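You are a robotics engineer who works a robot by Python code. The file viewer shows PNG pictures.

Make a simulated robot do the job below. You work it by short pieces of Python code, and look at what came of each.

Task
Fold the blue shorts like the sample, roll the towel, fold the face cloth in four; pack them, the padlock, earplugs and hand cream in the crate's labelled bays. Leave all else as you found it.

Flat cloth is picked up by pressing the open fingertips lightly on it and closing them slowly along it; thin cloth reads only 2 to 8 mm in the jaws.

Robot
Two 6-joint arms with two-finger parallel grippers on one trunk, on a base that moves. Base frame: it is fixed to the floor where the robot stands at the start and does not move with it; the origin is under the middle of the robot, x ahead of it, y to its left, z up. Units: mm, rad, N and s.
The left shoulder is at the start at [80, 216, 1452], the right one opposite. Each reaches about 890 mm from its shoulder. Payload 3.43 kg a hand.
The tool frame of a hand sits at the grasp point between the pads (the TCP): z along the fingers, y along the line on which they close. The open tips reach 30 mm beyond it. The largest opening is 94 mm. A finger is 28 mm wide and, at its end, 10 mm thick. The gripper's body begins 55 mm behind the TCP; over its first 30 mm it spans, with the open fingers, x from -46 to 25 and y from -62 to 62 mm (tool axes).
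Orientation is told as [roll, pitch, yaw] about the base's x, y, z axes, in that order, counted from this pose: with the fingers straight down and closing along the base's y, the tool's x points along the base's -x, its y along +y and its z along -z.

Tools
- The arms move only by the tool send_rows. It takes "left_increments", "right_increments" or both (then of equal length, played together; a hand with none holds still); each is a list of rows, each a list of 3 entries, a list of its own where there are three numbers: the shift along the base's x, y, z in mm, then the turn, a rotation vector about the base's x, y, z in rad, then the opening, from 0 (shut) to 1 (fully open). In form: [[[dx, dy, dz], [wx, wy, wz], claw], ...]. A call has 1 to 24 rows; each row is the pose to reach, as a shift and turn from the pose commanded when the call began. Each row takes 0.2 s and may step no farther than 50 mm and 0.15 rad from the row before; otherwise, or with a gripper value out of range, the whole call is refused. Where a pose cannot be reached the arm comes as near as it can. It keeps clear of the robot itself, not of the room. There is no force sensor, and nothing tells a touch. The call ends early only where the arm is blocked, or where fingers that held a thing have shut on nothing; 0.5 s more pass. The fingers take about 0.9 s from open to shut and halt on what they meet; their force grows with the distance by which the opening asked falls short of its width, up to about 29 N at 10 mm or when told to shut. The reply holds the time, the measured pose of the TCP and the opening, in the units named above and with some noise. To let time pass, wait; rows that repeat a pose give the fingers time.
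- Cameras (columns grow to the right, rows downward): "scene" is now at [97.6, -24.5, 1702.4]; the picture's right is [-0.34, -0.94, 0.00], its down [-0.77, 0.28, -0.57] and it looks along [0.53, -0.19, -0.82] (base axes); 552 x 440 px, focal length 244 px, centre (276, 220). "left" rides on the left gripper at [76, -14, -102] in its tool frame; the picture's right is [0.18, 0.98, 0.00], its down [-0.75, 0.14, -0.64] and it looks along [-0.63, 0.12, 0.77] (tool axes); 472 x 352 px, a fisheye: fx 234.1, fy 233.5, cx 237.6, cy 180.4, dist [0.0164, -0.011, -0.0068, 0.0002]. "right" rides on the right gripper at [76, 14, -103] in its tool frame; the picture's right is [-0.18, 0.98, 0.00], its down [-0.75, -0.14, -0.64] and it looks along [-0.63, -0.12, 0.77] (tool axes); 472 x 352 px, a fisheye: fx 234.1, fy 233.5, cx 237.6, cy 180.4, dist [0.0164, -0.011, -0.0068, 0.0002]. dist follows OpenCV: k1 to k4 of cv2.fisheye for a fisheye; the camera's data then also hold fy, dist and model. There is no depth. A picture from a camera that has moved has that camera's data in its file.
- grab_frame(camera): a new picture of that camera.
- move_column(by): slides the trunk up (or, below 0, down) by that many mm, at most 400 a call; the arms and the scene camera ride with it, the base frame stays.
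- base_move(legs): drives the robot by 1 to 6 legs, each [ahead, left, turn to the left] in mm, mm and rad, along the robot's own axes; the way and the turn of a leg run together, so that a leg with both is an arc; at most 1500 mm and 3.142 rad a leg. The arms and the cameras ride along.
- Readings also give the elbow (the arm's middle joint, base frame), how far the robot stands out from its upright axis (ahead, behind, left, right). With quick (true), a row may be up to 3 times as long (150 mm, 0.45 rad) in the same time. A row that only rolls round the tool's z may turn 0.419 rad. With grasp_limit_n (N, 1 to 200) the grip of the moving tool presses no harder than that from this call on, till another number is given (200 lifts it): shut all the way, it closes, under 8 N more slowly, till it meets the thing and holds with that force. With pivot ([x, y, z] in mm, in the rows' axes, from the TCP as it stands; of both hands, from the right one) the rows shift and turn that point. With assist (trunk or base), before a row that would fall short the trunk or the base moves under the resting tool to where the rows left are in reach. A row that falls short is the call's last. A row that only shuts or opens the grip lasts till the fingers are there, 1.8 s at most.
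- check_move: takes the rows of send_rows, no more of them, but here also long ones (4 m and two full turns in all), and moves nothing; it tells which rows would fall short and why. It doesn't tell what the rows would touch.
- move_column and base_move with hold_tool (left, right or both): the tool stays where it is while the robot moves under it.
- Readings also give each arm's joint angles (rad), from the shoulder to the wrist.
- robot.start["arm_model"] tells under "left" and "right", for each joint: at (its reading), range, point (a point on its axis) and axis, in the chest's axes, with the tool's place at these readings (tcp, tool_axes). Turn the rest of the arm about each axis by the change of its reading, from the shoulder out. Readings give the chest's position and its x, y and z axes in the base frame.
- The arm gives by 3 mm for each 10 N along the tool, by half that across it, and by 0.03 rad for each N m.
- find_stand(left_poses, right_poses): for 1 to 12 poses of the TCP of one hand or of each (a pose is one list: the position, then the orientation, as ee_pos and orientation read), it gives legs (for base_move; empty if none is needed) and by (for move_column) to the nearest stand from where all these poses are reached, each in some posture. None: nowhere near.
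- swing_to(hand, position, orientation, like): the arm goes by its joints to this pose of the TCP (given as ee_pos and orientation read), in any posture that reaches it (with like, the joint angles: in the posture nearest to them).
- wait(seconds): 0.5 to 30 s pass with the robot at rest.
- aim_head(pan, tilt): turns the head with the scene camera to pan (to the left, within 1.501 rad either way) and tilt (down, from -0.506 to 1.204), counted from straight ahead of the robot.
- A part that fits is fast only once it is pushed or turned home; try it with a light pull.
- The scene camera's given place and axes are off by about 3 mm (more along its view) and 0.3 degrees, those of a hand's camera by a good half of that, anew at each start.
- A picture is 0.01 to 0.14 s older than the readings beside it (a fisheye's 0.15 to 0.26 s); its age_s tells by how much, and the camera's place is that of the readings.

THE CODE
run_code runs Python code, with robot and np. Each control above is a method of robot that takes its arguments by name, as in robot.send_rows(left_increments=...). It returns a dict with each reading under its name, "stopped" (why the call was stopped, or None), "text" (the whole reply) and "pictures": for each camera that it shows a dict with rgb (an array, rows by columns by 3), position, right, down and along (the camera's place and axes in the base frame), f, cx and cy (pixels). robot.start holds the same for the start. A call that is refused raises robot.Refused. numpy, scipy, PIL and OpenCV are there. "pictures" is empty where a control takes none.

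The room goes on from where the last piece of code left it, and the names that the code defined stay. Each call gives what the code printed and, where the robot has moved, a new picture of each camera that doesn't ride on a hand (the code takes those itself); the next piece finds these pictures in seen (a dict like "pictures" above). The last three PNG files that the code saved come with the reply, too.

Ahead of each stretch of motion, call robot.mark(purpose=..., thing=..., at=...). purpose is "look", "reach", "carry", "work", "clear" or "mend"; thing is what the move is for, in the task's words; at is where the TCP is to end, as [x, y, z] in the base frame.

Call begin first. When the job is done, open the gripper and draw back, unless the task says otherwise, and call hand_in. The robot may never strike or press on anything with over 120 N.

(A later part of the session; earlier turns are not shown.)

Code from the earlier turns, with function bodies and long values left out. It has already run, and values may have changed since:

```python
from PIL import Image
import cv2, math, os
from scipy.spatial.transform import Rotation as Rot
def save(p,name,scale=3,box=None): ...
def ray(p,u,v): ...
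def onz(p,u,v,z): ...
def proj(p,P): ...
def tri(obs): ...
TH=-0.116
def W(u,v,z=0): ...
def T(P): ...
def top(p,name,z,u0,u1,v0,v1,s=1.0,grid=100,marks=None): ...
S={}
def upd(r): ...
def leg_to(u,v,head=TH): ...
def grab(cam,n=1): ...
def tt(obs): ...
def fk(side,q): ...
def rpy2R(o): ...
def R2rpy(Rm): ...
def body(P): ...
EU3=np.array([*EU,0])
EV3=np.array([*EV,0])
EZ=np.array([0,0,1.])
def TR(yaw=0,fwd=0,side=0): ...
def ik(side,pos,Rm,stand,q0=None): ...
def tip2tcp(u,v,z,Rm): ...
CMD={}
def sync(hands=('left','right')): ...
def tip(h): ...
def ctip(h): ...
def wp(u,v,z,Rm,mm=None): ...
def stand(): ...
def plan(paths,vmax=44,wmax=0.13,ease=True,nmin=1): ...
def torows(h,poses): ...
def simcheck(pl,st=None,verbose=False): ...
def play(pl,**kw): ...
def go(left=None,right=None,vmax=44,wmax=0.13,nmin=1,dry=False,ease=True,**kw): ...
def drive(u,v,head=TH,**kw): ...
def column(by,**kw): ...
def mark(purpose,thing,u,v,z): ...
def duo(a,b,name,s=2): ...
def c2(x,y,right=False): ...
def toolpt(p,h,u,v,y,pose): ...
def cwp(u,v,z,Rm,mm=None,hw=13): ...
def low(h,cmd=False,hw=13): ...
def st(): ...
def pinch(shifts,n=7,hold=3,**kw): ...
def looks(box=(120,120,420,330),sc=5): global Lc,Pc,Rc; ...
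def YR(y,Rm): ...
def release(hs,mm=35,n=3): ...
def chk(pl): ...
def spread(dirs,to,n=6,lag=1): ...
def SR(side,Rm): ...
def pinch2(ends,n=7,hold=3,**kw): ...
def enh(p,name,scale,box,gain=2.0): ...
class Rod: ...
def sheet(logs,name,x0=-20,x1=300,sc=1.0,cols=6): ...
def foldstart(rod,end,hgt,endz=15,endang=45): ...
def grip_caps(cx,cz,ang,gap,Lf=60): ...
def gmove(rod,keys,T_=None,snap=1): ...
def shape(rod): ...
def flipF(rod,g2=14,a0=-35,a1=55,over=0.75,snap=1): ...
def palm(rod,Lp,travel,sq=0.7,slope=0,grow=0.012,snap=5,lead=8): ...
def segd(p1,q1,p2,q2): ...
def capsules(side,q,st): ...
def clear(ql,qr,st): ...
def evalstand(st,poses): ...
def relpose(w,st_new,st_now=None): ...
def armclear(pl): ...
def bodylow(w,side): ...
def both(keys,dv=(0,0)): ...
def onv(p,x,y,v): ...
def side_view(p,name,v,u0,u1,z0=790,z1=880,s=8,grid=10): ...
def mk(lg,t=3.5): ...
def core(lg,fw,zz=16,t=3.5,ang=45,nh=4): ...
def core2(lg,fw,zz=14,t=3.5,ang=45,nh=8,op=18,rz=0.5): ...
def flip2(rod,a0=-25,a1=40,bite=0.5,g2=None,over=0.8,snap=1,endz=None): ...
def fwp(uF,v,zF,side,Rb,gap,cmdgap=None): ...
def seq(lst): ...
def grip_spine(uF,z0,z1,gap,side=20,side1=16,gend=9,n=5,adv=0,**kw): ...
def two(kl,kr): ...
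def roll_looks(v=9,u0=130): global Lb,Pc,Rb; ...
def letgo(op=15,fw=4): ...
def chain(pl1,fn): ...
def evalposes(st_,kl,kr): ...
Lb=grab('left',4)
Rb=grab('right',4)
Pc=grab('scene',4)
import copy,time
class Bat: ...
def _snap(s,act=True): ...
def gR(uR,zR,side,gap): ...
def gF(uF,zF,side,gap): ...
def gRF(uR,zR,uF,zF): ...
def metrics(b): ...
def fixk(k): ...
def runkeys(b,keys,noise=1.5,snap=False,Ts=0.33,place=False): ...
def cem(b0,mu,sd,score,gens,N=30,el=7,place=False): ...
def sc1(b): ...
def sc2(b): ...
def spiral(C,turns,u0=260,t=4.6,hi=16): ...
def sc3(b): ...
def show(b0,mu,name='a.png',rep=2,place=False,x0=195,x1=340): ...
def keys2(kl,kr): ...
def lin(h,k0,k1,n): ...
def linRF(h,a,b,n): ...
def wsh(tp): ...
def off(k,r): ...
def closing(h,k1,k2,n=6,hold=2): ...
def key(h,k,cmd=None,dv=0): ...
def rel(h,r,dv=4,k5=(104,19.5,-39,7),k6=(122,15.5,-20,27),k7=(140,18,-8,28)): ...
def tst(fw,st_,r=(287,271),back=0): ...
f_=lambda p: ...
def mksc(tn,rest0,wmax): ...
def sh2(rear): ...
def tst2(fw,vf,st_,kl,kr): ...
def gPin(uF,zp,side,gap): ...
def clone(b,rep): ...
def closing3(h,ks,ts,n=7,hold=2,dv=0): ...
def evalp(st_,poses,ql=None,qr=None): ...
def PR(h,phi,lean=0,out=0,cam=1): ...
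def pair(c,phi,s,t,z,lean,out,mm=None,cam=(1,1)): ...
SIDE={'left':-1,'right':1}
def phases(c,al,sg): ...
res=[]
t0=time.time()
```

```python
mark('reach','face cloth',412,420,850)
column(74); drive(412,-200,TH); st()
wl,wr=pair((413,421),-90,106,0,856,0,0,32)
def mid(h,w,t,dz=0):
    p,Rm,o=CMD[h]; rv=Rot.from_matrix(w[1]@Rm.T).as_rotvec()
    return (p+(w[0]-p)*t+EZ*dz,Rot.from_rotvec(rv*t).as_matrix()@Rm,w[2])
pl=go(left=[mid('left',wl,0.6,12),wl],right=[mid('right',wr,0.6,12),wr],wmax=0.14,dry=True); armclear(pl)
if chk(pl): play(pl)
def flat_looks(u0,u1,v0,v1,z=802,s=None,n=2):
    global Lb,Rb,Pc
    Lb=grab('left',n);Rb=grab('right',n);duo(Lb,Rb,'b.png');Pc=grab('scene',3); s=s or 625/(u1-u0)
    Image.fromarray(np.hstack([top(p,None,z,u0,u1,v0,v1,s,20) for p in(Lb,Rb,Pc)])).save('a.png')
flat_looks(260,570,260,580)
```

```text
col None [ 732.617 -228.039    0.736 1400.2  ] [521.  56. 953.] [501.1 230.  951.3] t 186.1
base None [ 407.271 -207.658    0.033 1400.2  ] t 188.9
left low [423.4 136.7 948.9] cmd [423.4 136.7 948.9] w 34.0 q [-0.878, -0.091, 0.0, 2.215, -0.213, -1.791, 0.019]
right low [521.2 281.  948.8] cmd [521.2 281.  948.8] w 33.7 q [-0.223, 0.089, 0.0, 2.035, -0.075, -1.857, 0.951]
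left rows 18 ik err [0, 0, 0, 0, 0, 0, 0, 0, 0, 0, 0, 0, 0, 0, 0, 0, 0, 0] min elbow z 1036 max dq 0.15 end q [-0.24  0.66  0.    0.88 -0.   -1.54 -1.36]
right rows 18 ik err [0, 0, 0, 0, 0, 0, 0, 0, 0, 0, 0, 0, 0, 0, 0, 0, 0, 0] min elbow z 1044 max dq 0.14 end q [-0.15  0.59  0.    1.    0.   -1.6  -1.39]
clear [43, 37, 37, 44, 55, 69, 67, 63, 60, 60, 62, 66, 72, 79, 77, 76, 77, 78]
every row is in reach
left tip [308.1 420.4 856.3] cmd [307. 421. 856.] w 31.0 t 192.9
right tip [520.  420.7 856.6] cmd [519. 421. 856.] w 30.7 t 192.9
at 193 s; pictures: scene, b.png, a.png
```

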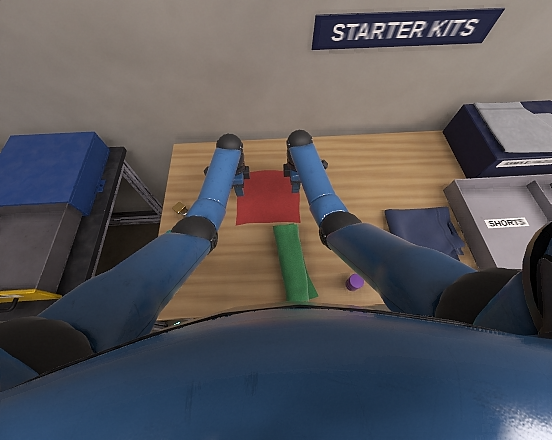

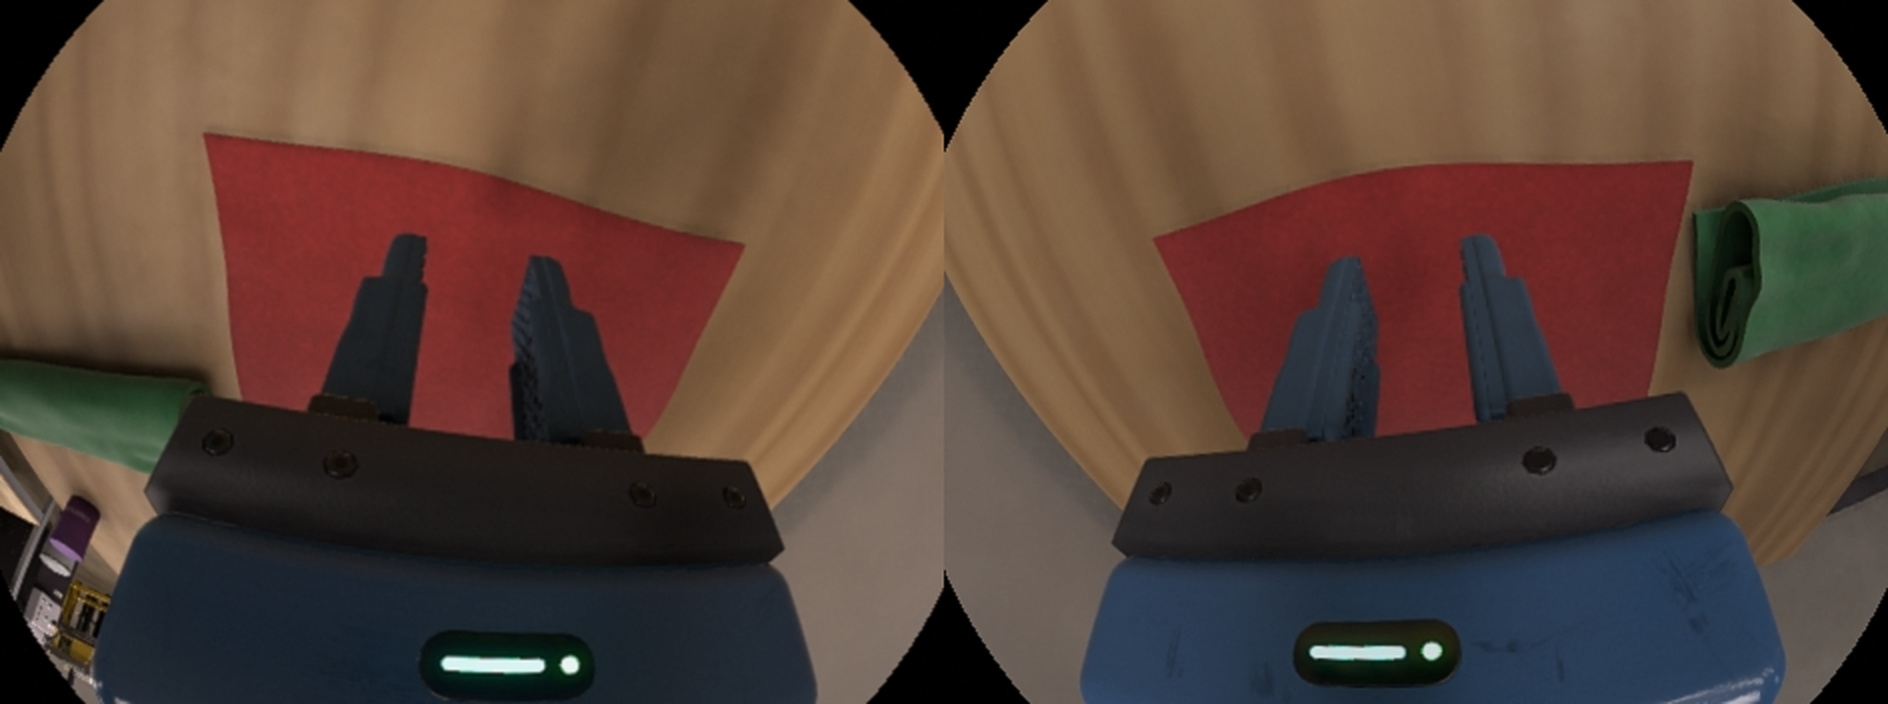

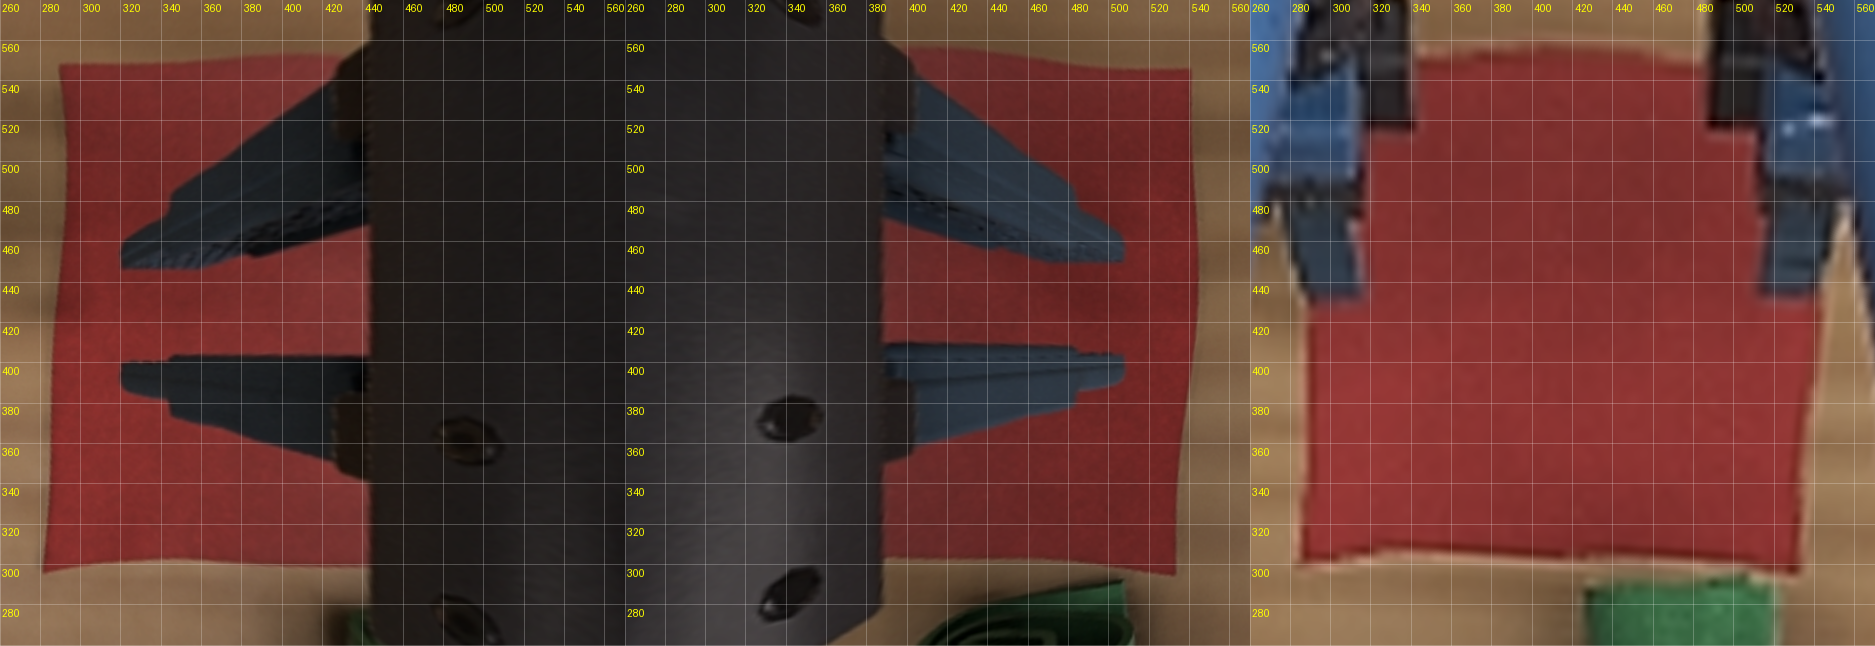

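```python
side_view(Rb,'c.png',284,400,550)
PD=[dict(lg=lg,mt=mt,mc=mc,mf=2) for lg,mt,mc in((9,.4,.8),(12,.3,.6),(15,.4,1.0))]
b=Bat(PD,L=250,ds=10.,t=2.5); b.place((125,30,0,32)); b.move((125,0.8,0,32),snap=False); b.move((125,0.8,0,3)); b.move((125,70,0,3),0.6,snap=False); b.move((125,140,0,3),0.6); b.move((135,122,-5,3),0.4)
b.move((185,80,-15,3),0.5); b.move((245,28,-27,3),0.5); b.move((275,7,-32,3),0.4); b.move((280,11,-30,16),0.3); b.move((305,36,-30,18),0.4); b.rest(0.5)
b.draw('a.png',sc=0.85,hh=160,x0=80,x1=320); print(b.x[:,[0,-1]].real.round(),b.x.real.max(1).round())
```

```text
[[169. 163.]
 [169. 163.]
 [169. 164.]] [288. 287. 287.]
at 193 s; pictures: c.png, a.png
```

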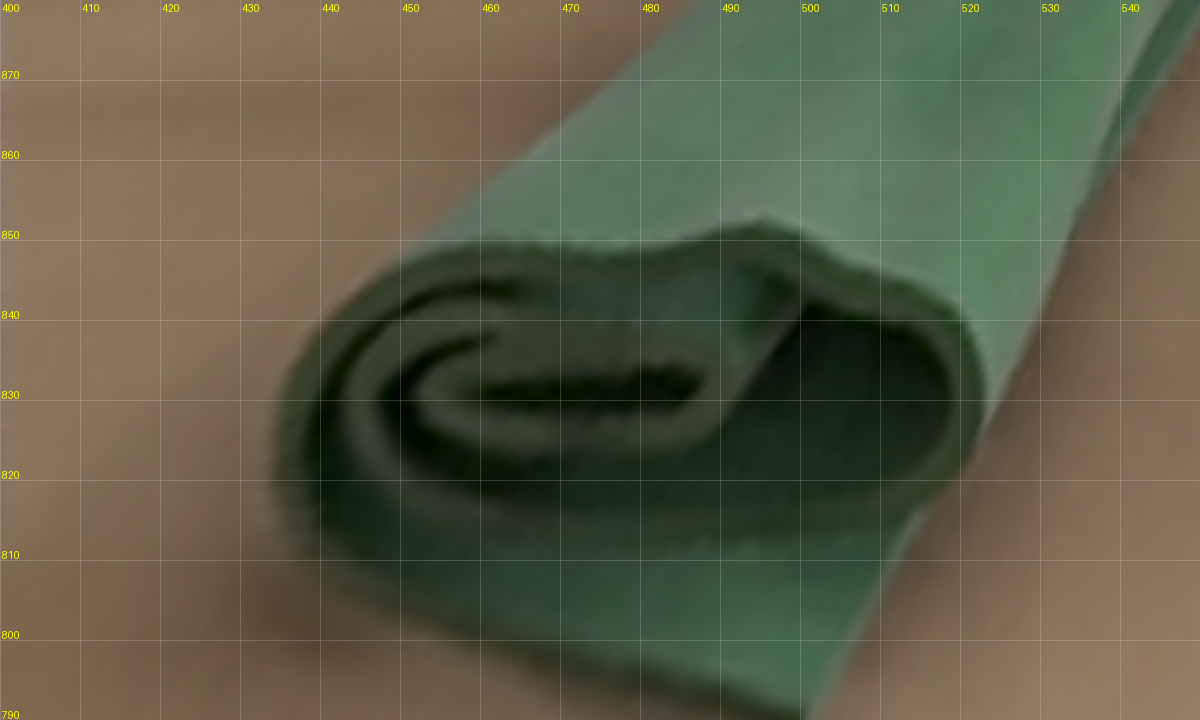

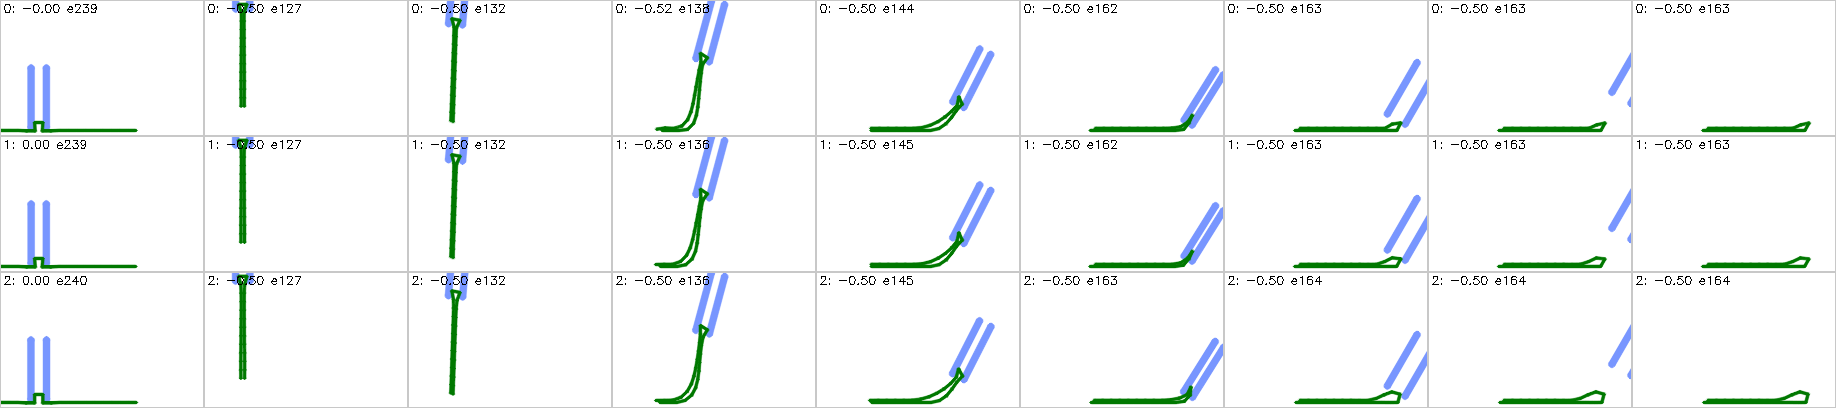

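```python
def phases(c,al):
    ph1=-90-al; ph2=-al*0-90+(90-al)
    B=[pair(c,ph1,111,t,z,ln,0) for t,z,ln in((-85,930,5),(-30,880,15),(50,808,28))]
    C=[pair(c,ph2,54,t,z,ln,15) for t,z,ln in((-114,803,-6),(0,905,12),(106,812,30))]
    return B,C
def marg(e): return min(e[1],e[2]/3,1.0+e[3],1.0-e[4],e[0]/100+.05,e[5])
for al in(45,55):
    B,C=phases((262,195),al); rb=[];rc=[]
    for hd in(-0.5,-0.25,0):
        for bu in(120,200,280,360):
            for bv in(-230,-300,-380):
                e=evalp((bu,bv,hd,1400),B)
                if e: rb.append((round(marg(e),2),bu,bv,hd,e))
    for hd in(0.25,0.45,0.65):
        for bu in(340,420,500,580):
            for bv in(-225,-290):
                e=evalp((bu,bv,hd,1400),C)
                if e: rc.append((round(marg(e),2),bu,bv,hd,e))
    print(al); [print('  B',x) for x in sorted(rb)[-6:]]; [print('  C',x) for x in sorted(rc)[-4:]]
print(S['stands out'])
```

```text
45
  B (0.18, 200, -380, -0.25, (88, 0.18, 0.82, -0.12, -0.33, 0.73))
  B (0.19, 280, -380, -0.25, (65, 0.19, 1.01, 0.01, -0.48, 0.54))
  B (0.22, 280, -380, -0.5, (46, 0.22, 0.99, 0.31, -0.71, 0.44))
  B (0.23, 360, -380, -0.25, (31, 0.23, 0.95, 0.15, -0.62, 0.35))
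  B (0.28, 200, -380, -0.5, (82, 0.28, 1.07, 0.17, -0.57, 0.65))
  B (0.32, 120, -380, -0.5, (88, 0.32, 1.0, 0.04, -0.43, 0.87))
  C (-0.16, 420, -225, 0.65, (24, 0.19, 0.94, -1.16, 0.3, 0.8))
  C (-0.15, 340, -290, 0.45, (24, 0.14, 0.67, -1.15, 0.41, 0.56))
  C (-0.08, 420, -225, 0.45, (24, 0.21, 0.77, -1.08, -0.03, 0.95))
  C (0.1, 500, -225, 0.65, (24, 0.25, 0.7, -0.9, -0.1, 1.23))
55
  B (0.1, 280, -300, -0.5, (5, 0.1, 1.19, 0.23, -0.77, 0.26))
  B (0.13, 200, -380, -0.25, (65, 0.13, 0.7, -0.15, -0.35, 0.52))
  B (0.14, 280, -380, -0.25, (34, 0.14, 0.95, -0.02, -0.51, 0.35))
  B (0.18, 280, -380, -0.5, (13, 0.23, 0.82, 0.27, -0.73, 0.28))
  B (0.24, 200, -380, -0.5, (51, 0.24, 1.1, 0.14, -0.59, 0.46))
  B (0.25, 120, -380, -0.5, (83, 0.25, 0.9, 0.01, -0.44, 0.65))
  C (-0.05, 420, -225, 0.65, (24, 0.24, 0.72, -1.05, 0.05, 1.22))
  C (0.04, 420, -225, 0.45, (24, 0.25, 0.91, -0.96, -0.18, 1.34))
  C (0.12, 420, -225, 0.25, (24, 0.28, 0.36, -0.88, -0.39, 1.36))
  C (0.15, 500, -225, 0.65, (24, 0.29, 0.46, -0.75, -0.08, 1.53))
[680.0, 380.0, 370.0, 370.0]
at 193 s; pictures: none, as the robot has not moved
```

```python
mark('work','face cloth: fold in half',415,422,830)
RL_=PR('left',-90); RR_=PR('right',-90)
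p1=go(left=[wp(304,423.3,800.8,RL_,32)],right=[wp(526,421,800.8,RR_,32)],vmax=20,dry=True)
n=7
pl={h:p1[h]+[p1[h][-1]]+[(p1[h][-1][0],p1[h][-1][1],32/94*(1-i/n)) for i in range(1,n+1)]+[(p1[h][-1][0],p1[h][-1][1],0.)]*2 for h in p1}
pl=chain(pl,lambda:plan(dict(left=[wp(304,423.3,845,RL_,0)],right=[wp(526,421,845,RR_,0)]),vmax=18))
if chk(pl): play(pl)
flat_looks(260,570,260,580)
```

```text
left rows 4 ik err [0, 0, 0, 0] min elbow z 1140 max dq 0.13 end q [-0.23  0.76  0.    0.51 -0.   -1.27 -1.37]
right rows 4 ik err [0, 0, 0, 0] min elbow z 1122 max dq 0.09 end q [-0.14  0.64  0.    0.75  0.   -1.38 -1.4 ]
every row is in reach
left tip [305.2 422.8 844.7] cmd [304.  423.3 845. ] w 0.0 t 208.3
right tip [527.  420.5 845. ] cmd [526. 421. 845.] w 0.0 t 208.3
at 208 s; pictures: scene, b.png, a.png
```

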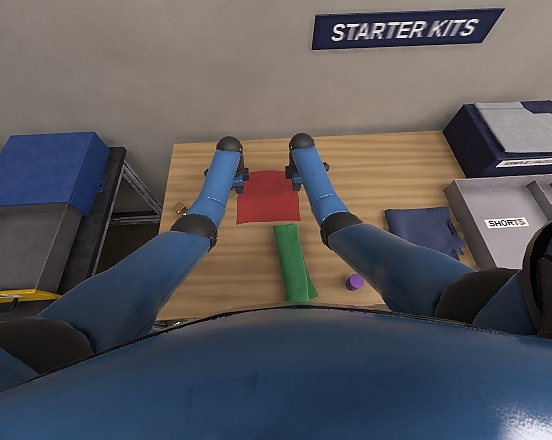

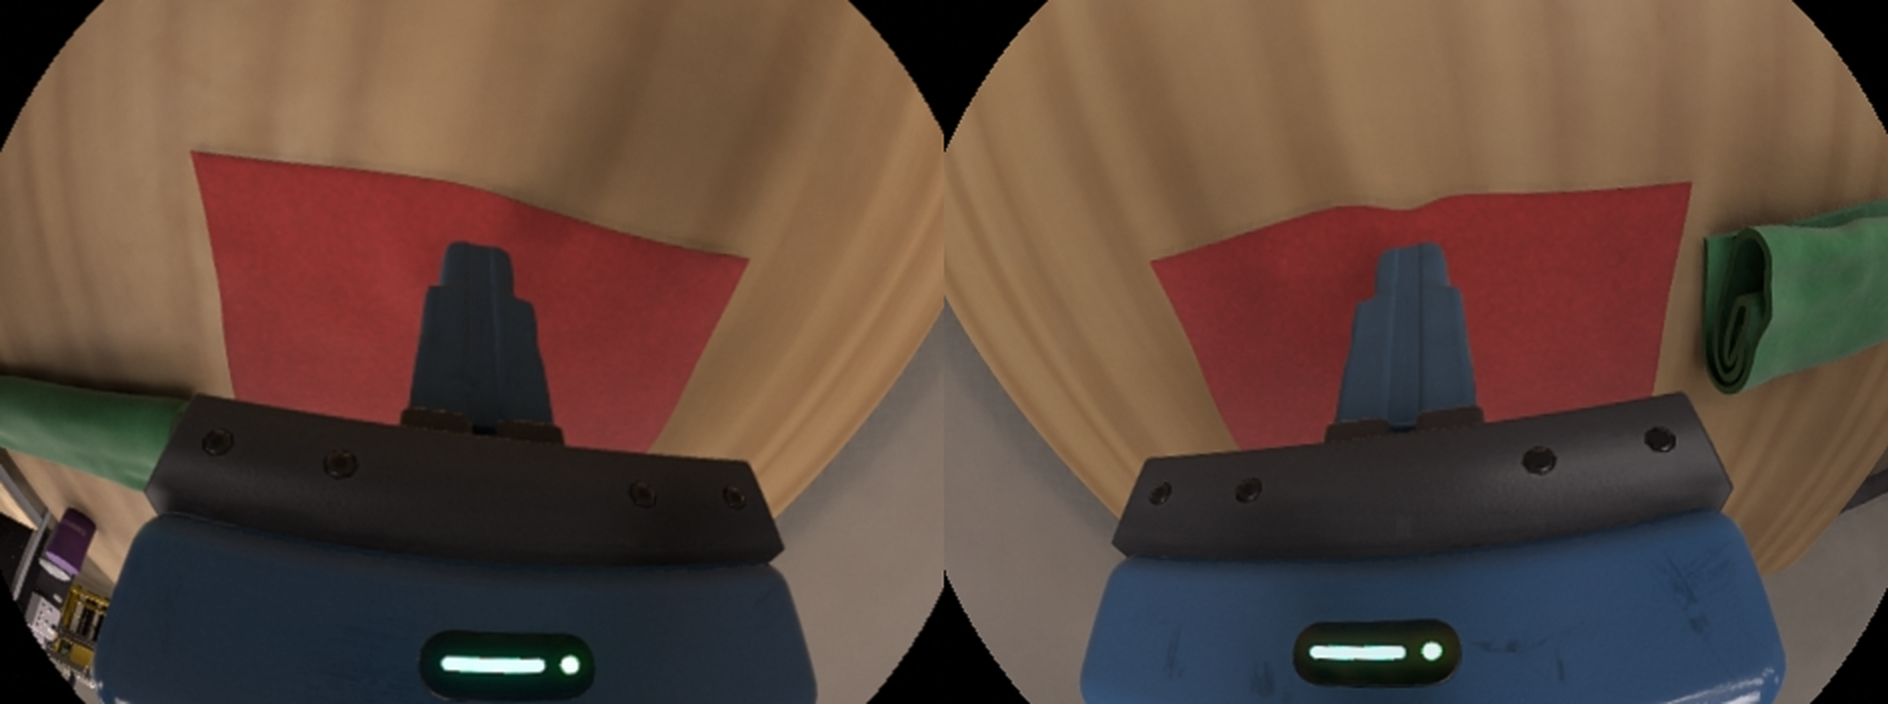

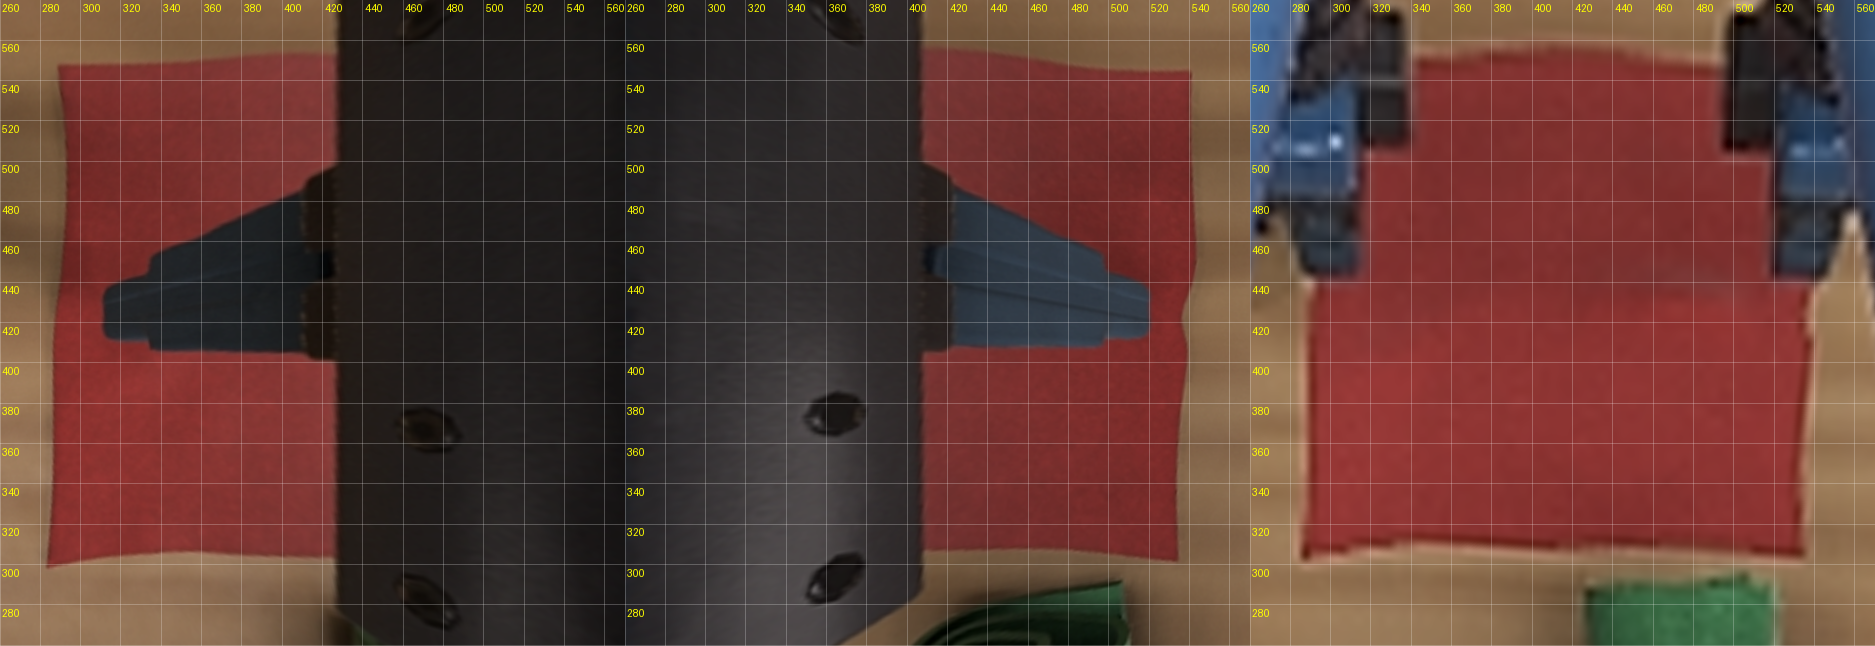

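```python
mark('mend','face cloth: pinch again',415,423,799)
p1=go(left=[wp(304,424.5,822,RL_,34),wp(304,424.5,798.6,RL_,34)],right=[wp(526,423.5,822,RR_,34),wp(526,423.5,798.6,RR_,34)],vmax=13,dry=True)
if chk(p1):
    play(p1)
    pinch({'left':(0,0,0),'right':(0,0,0)},n=8,hold=2)
flat_looks(260,570,260,580)
```

```text
left rows 5 ik err [0, 0, 0, 0, 0] min elbow z 1144 max dq 0.1 end q [-0.23  0.78  0.    0.47 -0.   -1.25 -1.37]
right rows 5 ik err [0, 0, 0, 0, 0] min elbow z 1122 max dq 0.07 end q [-0.14  0.65  0.    0.71  0.   -1.36 -1.4 ]
every row is in reach
left tip [305.3 424.1 801.8] cmd [304.  424.5 798.6] w 34.0 t 209.6
right tip [526.9 423.5 802.2] cmd [526.  423.5 798.6] w 34.0 t 209.6
left tip [305.3 424.6 801.7] cmd [304.  424.5 798.6] w 0.0 t 223.9
right tip [526.5 423.2 802.1] cmd [526.  423.5 798.6] w 2.6 t 223.9
at 224 s; pictures: scene, b.png, a.png
```

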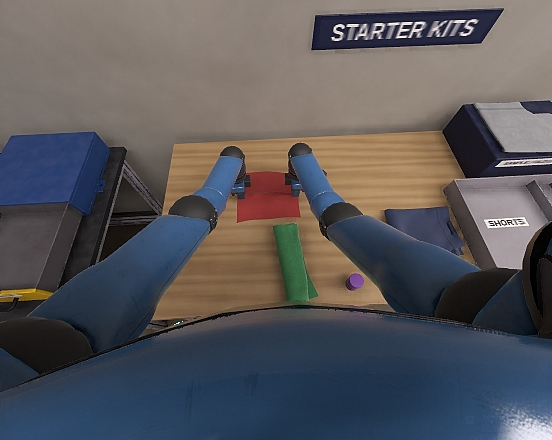

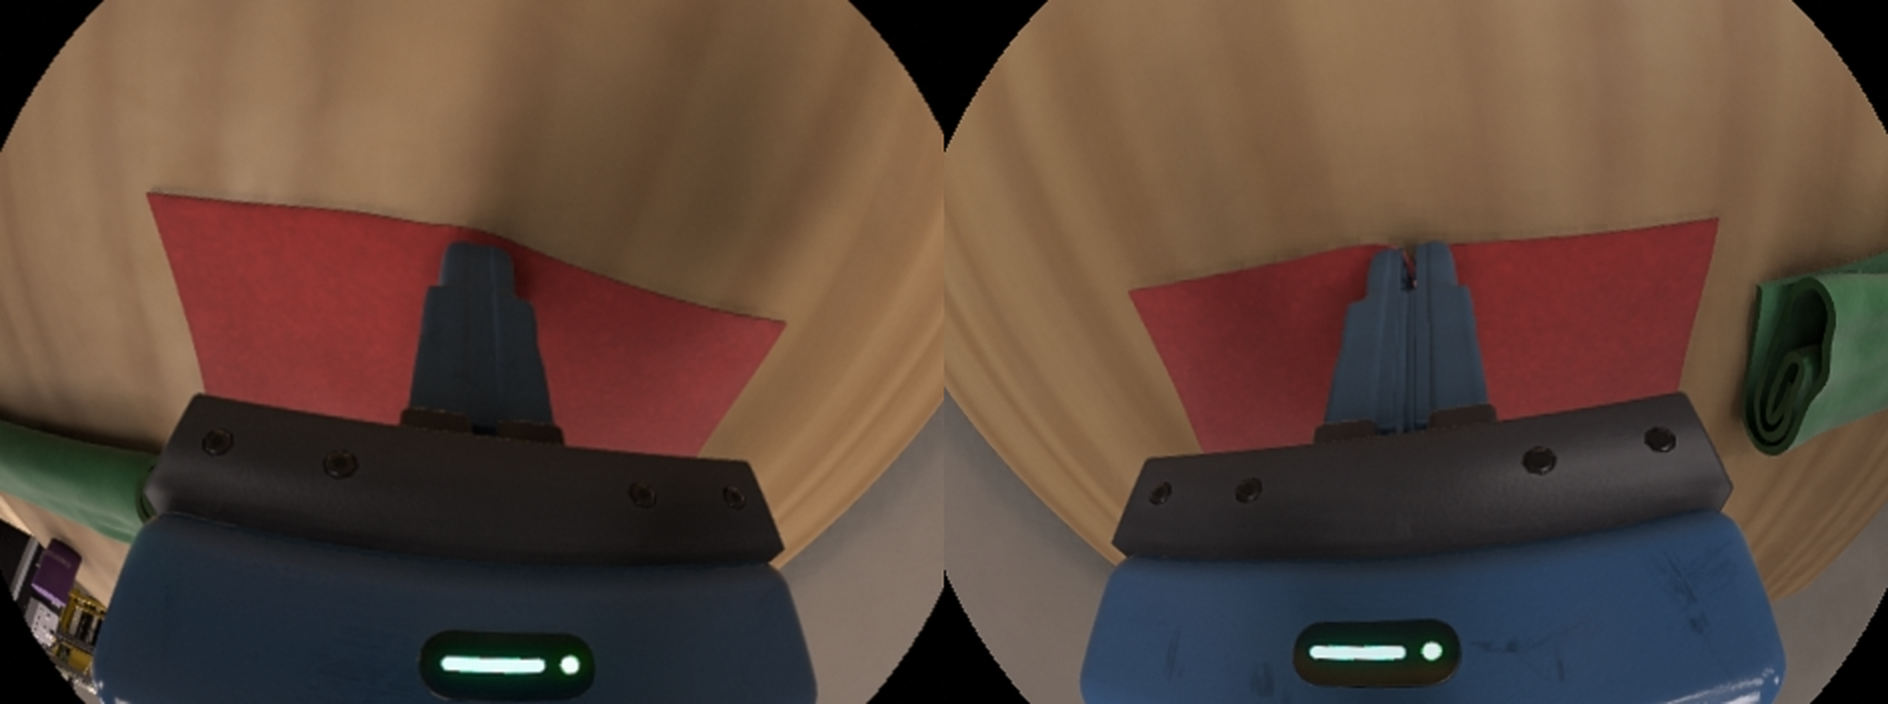

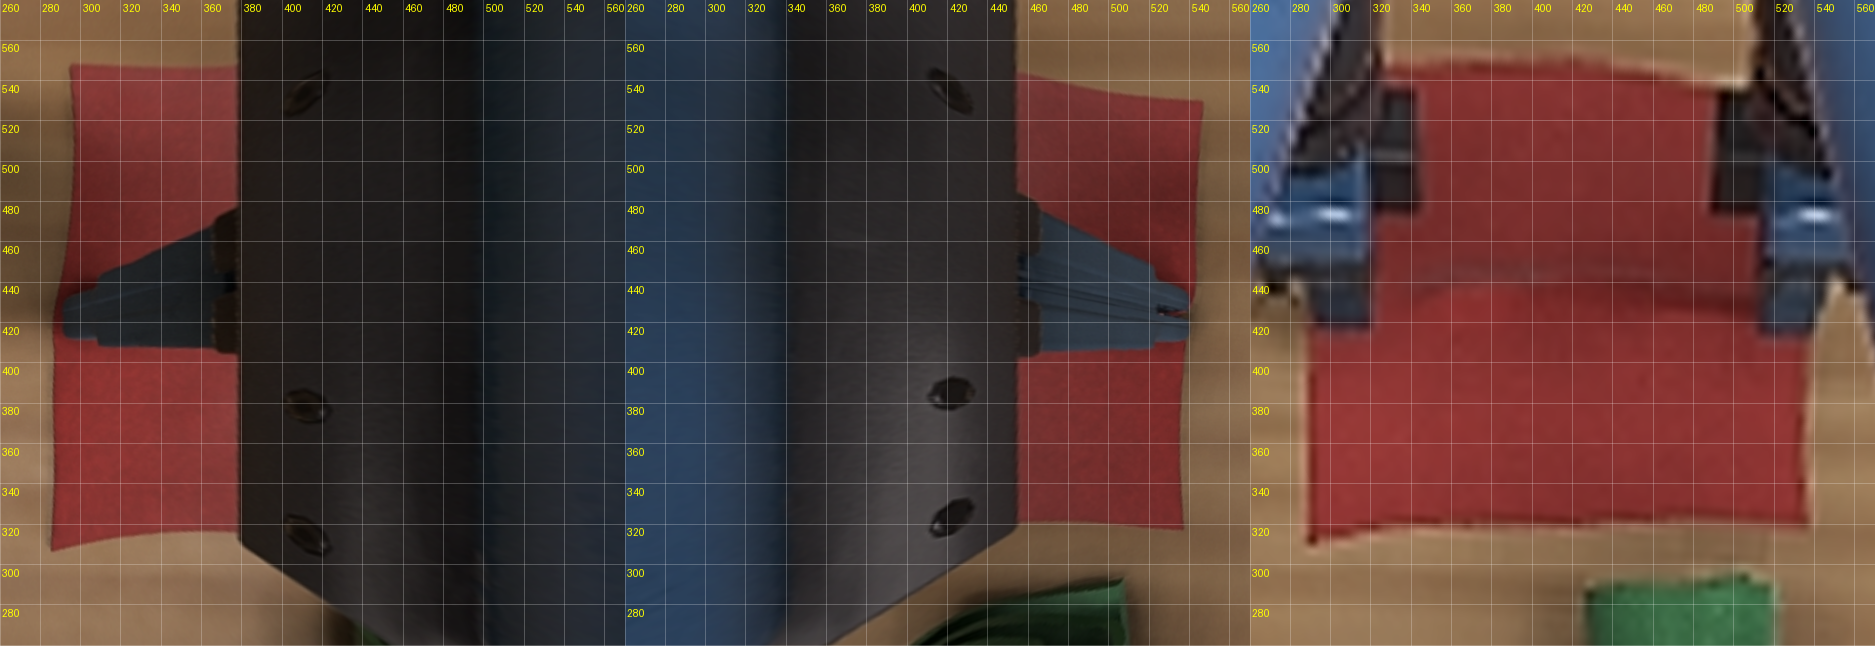

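```python
for h in('left','right'): print(h,rpy2R(S[h+'_orientation'])[2].round(4))
pl=go(left=[wp(304,426,812,RL_,0),wp(304,428,836,RL_,44)],right=[wp(526,424,812,RR_,0),wp(526,425,836,RR_,0)],vmax=12,dry=True)
if chk(pl): play(pl)
flat_looks(260,570,260,580)
```

```text
left [ 0.005  0.002 -1.   ]
right [-0.002 -0.002 -1.   ]
left rows 5 ik err [0, 0, 0, 0, 0] min elbow z 1153 max dq 0.08 end q [-0.23  0.72  0.    0.7  -0.   -1.43 -1.37]
right rows 5 ik err [0, 0, 0, 0, 0] min elbow z 1128 max dq 0.05 end q [-0.14  0.62  0.    0.88  0.   -1.51 -1.4 ]
every row is in reach
left tip [304.5 427.9 836.4] cmd [304. 428. 836.] w 44.2 t 225.4
right tip [527.1 425.  836.4] cmd [526. 425. 836.] w 2.6 t 225.4
at 225 s; pictures: scene, b.png, a.png
```

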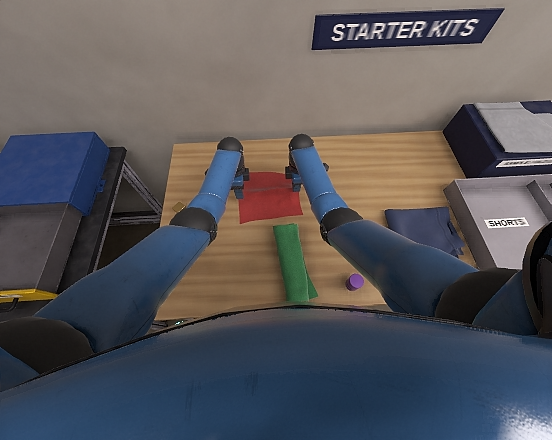

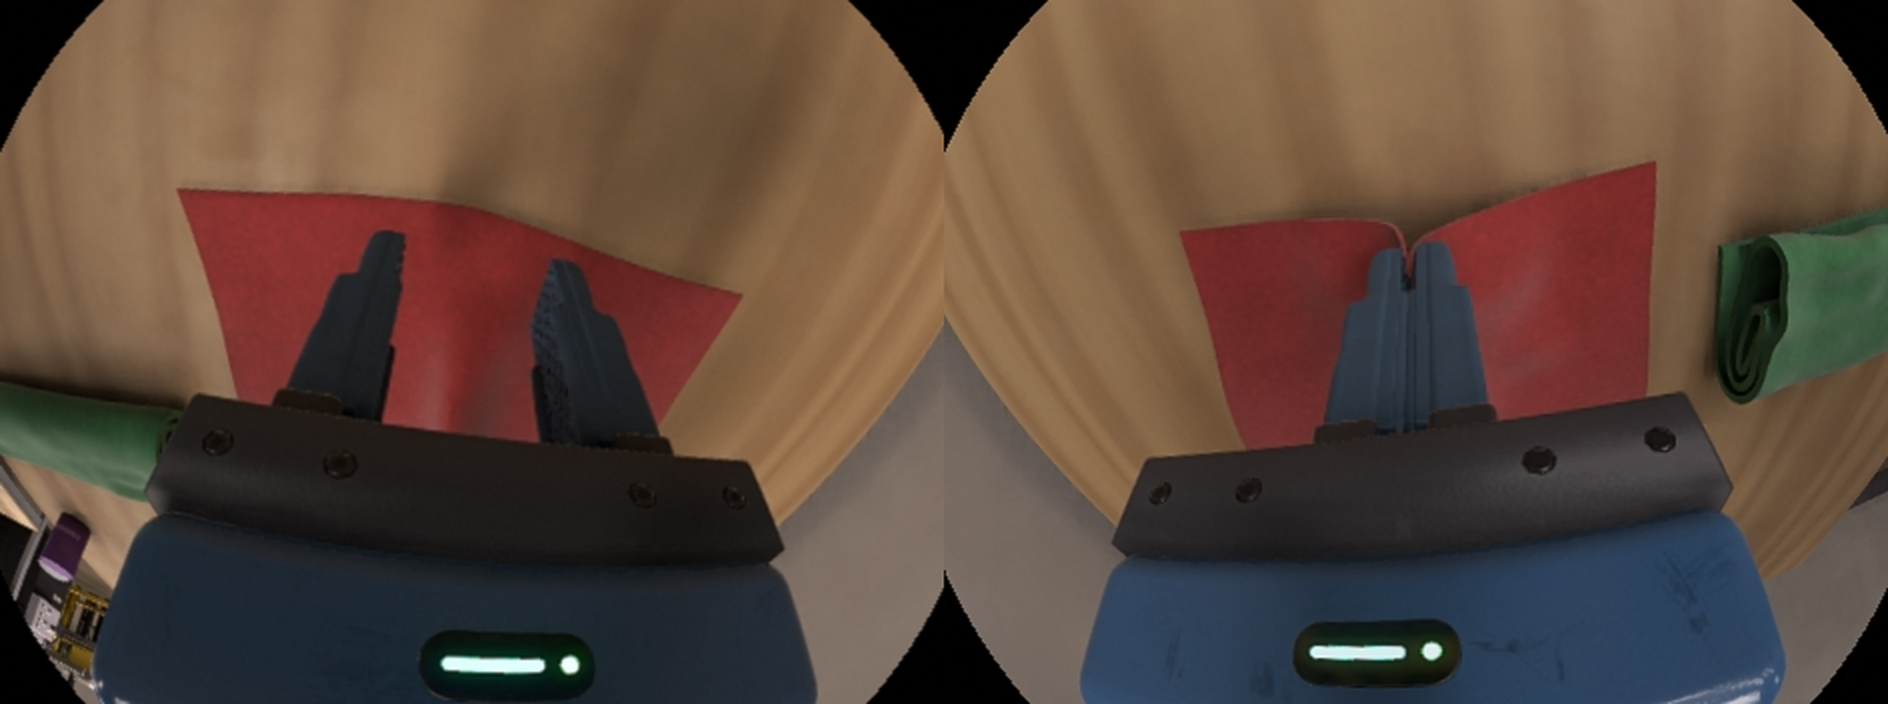

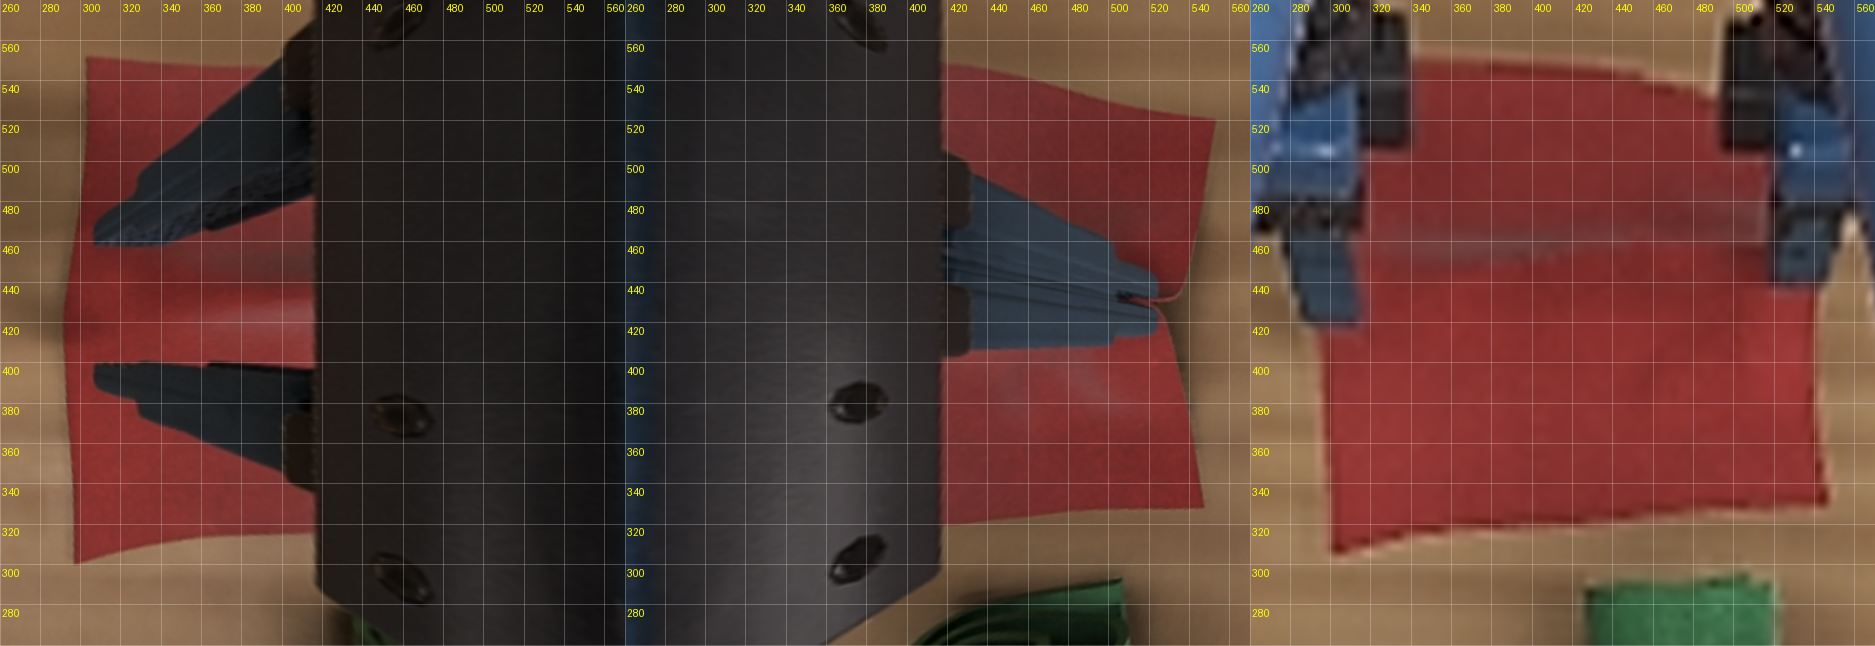

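```python
p1=go(left=[wp(317,427.5,815,RL_,44),wp(317,427.5,798.6,RL_,44)],vmax=13,dry=True)
n=7
pl={'left':p1['left']+[wp(317,427.5,798.4+0.3*i,RL_,44*(1-i/n)) for i in range(1,n+1)]+[wp(317,427.5,800.5,RL_,0)]*2}
if chk(pl): play(pl)
flat_looks(260,570,260,580)
```

```text
left rows 5 ik err [0, 0, 0, 0, 0] min elbow z 1154 max dq 0.13 end q [-0.25  0.88  0.    0.26 -0.   -1.15 -1.35]
every row is in reach
left tip [318.5 428.3 801.8] cmd [317.  427.5 800.5] w 2.3 t 240.1
at 240 s; pictures: scene, b.png, a.png
```

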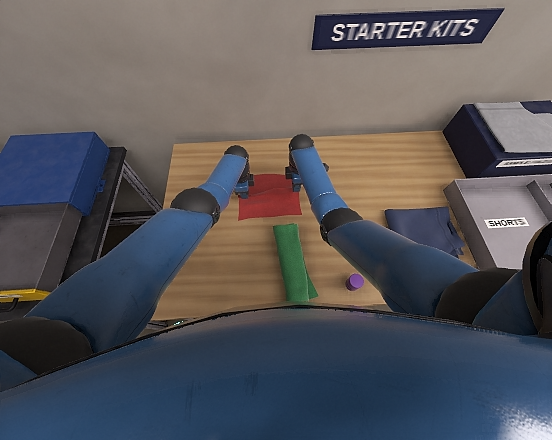

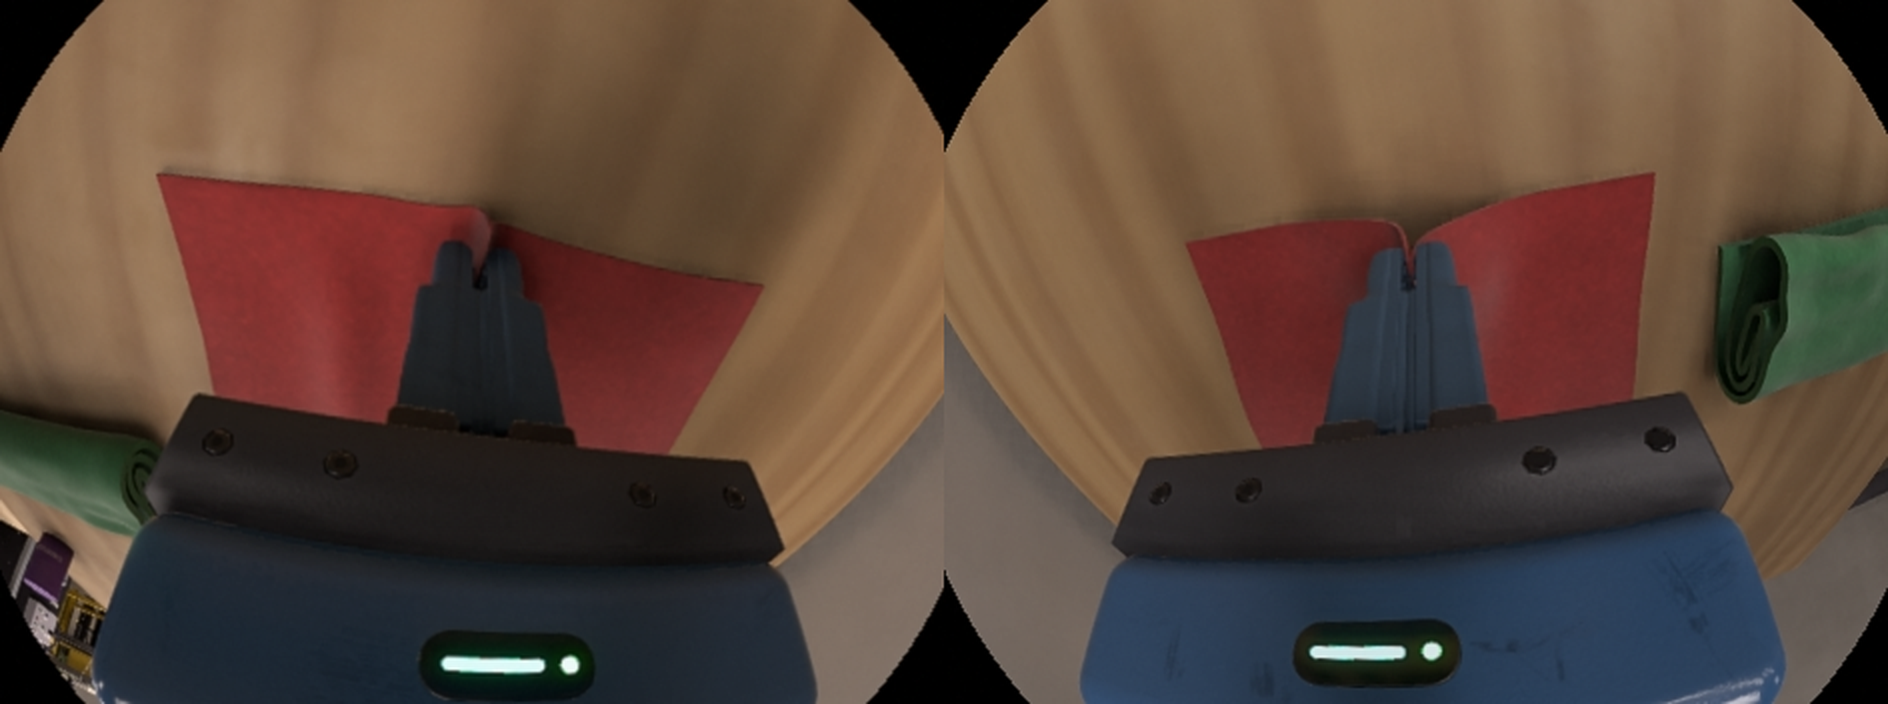

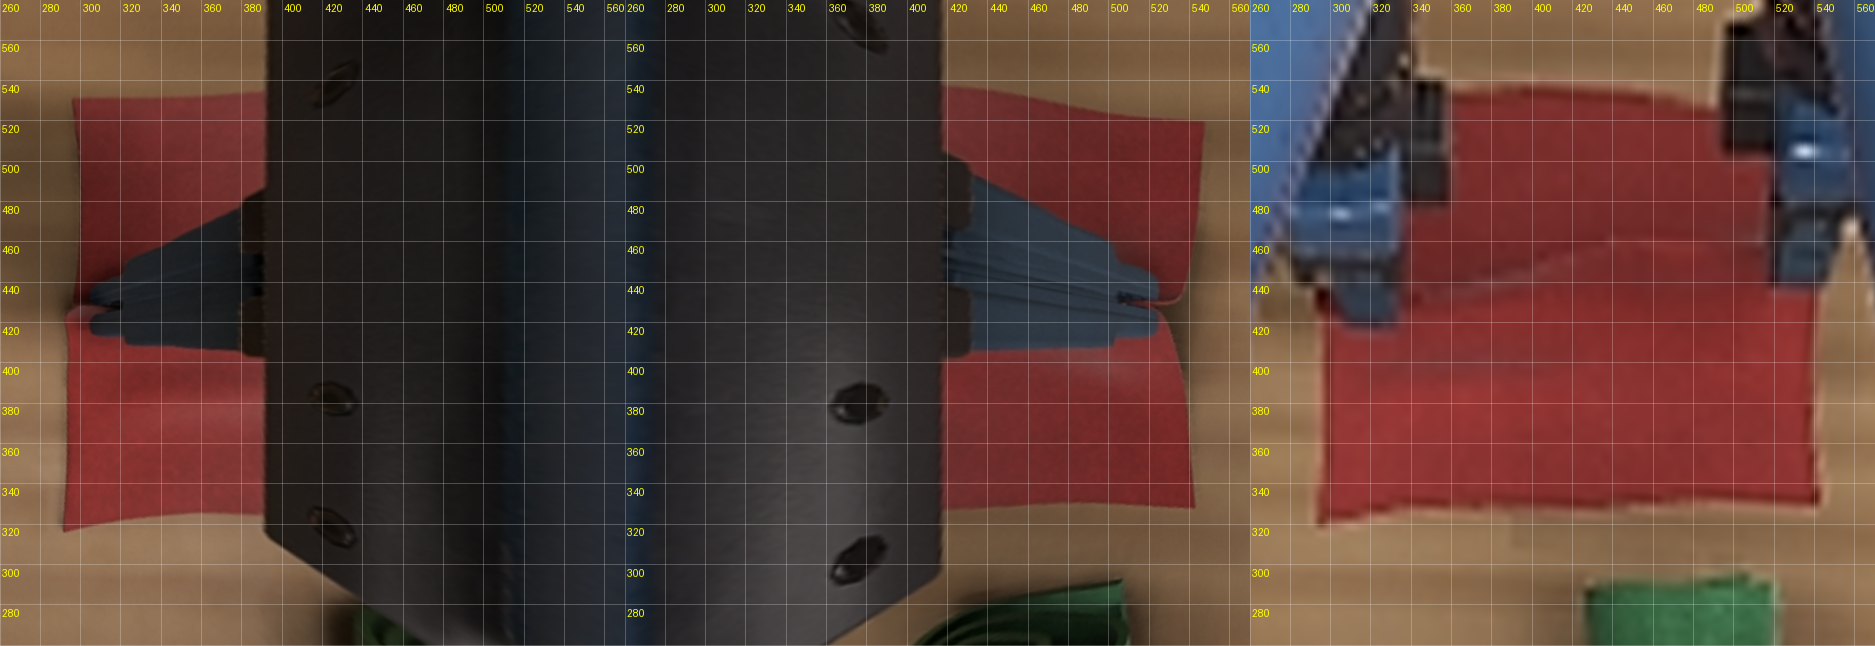

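```python
mark('work','face cloth: fold in half',225,160,808)
cF=(258,195)
Bp=[pair(cF,-135,105,t,z,ln,0) for t,z,ln in((-95,935,5),(-30,880,15),(50,808,28))]
for st_ in((220,-375,-0.15,1400),(220,-380,-0.22,1400),(200,-380,-0.2,1400)): print(st_,evalp(st_,Bp))
pl=go(left=[wp(317,426,860,RL_,0),wp(316.5,420,962,RL_,0)],right=[wp(526,425,868,RR_,0),wp(526,420,962,RR_,0)],vmax=28,dry=True)
if chk(pl):
    play(pl)
    if min(S['left_width'],S['right_width'])>1.2: drive(205,-378,TH-0.19)
st(); print(tip('left'),tip('right')); looks((150,100,400,320),4)
```

```text
(220, -375, -0.15, 1400) (76, 0.13, 0.68, -0.21, -0.27, 0.71)
(220, -380, -0.22, 1400) (76, 0.17, 0.8, -0.13, -0.34, 0.69)
(200, -380, -0.2, 1400) (76, 0.16, 0.67, -0.18, -0.28, 0.74)
left rows 7 ik err [0, 0, 0, 0, 0, 0, 0] min elbow z 1139 max dq 0.2 end q [-0.26  0.67  0.    1.19 -0.   -1.86 -1.35]
right rows 7 ik err [0, 0, 0, 0, 0, 0, 0] min elbow z 1122 max dq 0.08 end q [-0.14  0.61  0.    1.3   0.   -1.91 -1.4 ]
every row is in reach
left tip [317.3 419.2 961.9] cmd [316.5 420.  962. ] w 2.3 t 241.9
right tip [527.  419.7 962.4] cmd [526. 420. 962.] w 2.6 t 241.9
base None [ 207.307 -372.51    -0.187 1400.1  ] t 244.4
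left low [255.9 259.3 961. ] cmd [255.9 259.3 961. ] w 2.3 q [-0.262, 0.67, 0.0, 1.199, -0.003, -1.864, -1.344]
right low [460.6 213.6 961. ] cmd [460.6 213.6 961. ] w 2.6 q [-0.136, 0.611, 0.0, 1.306, 0.002, -1.92, -1.4]
[255.9 259.3 961. ] [460.6 213.6 961. ]
at 245 s; pictures: scene, a.png, b.png
```

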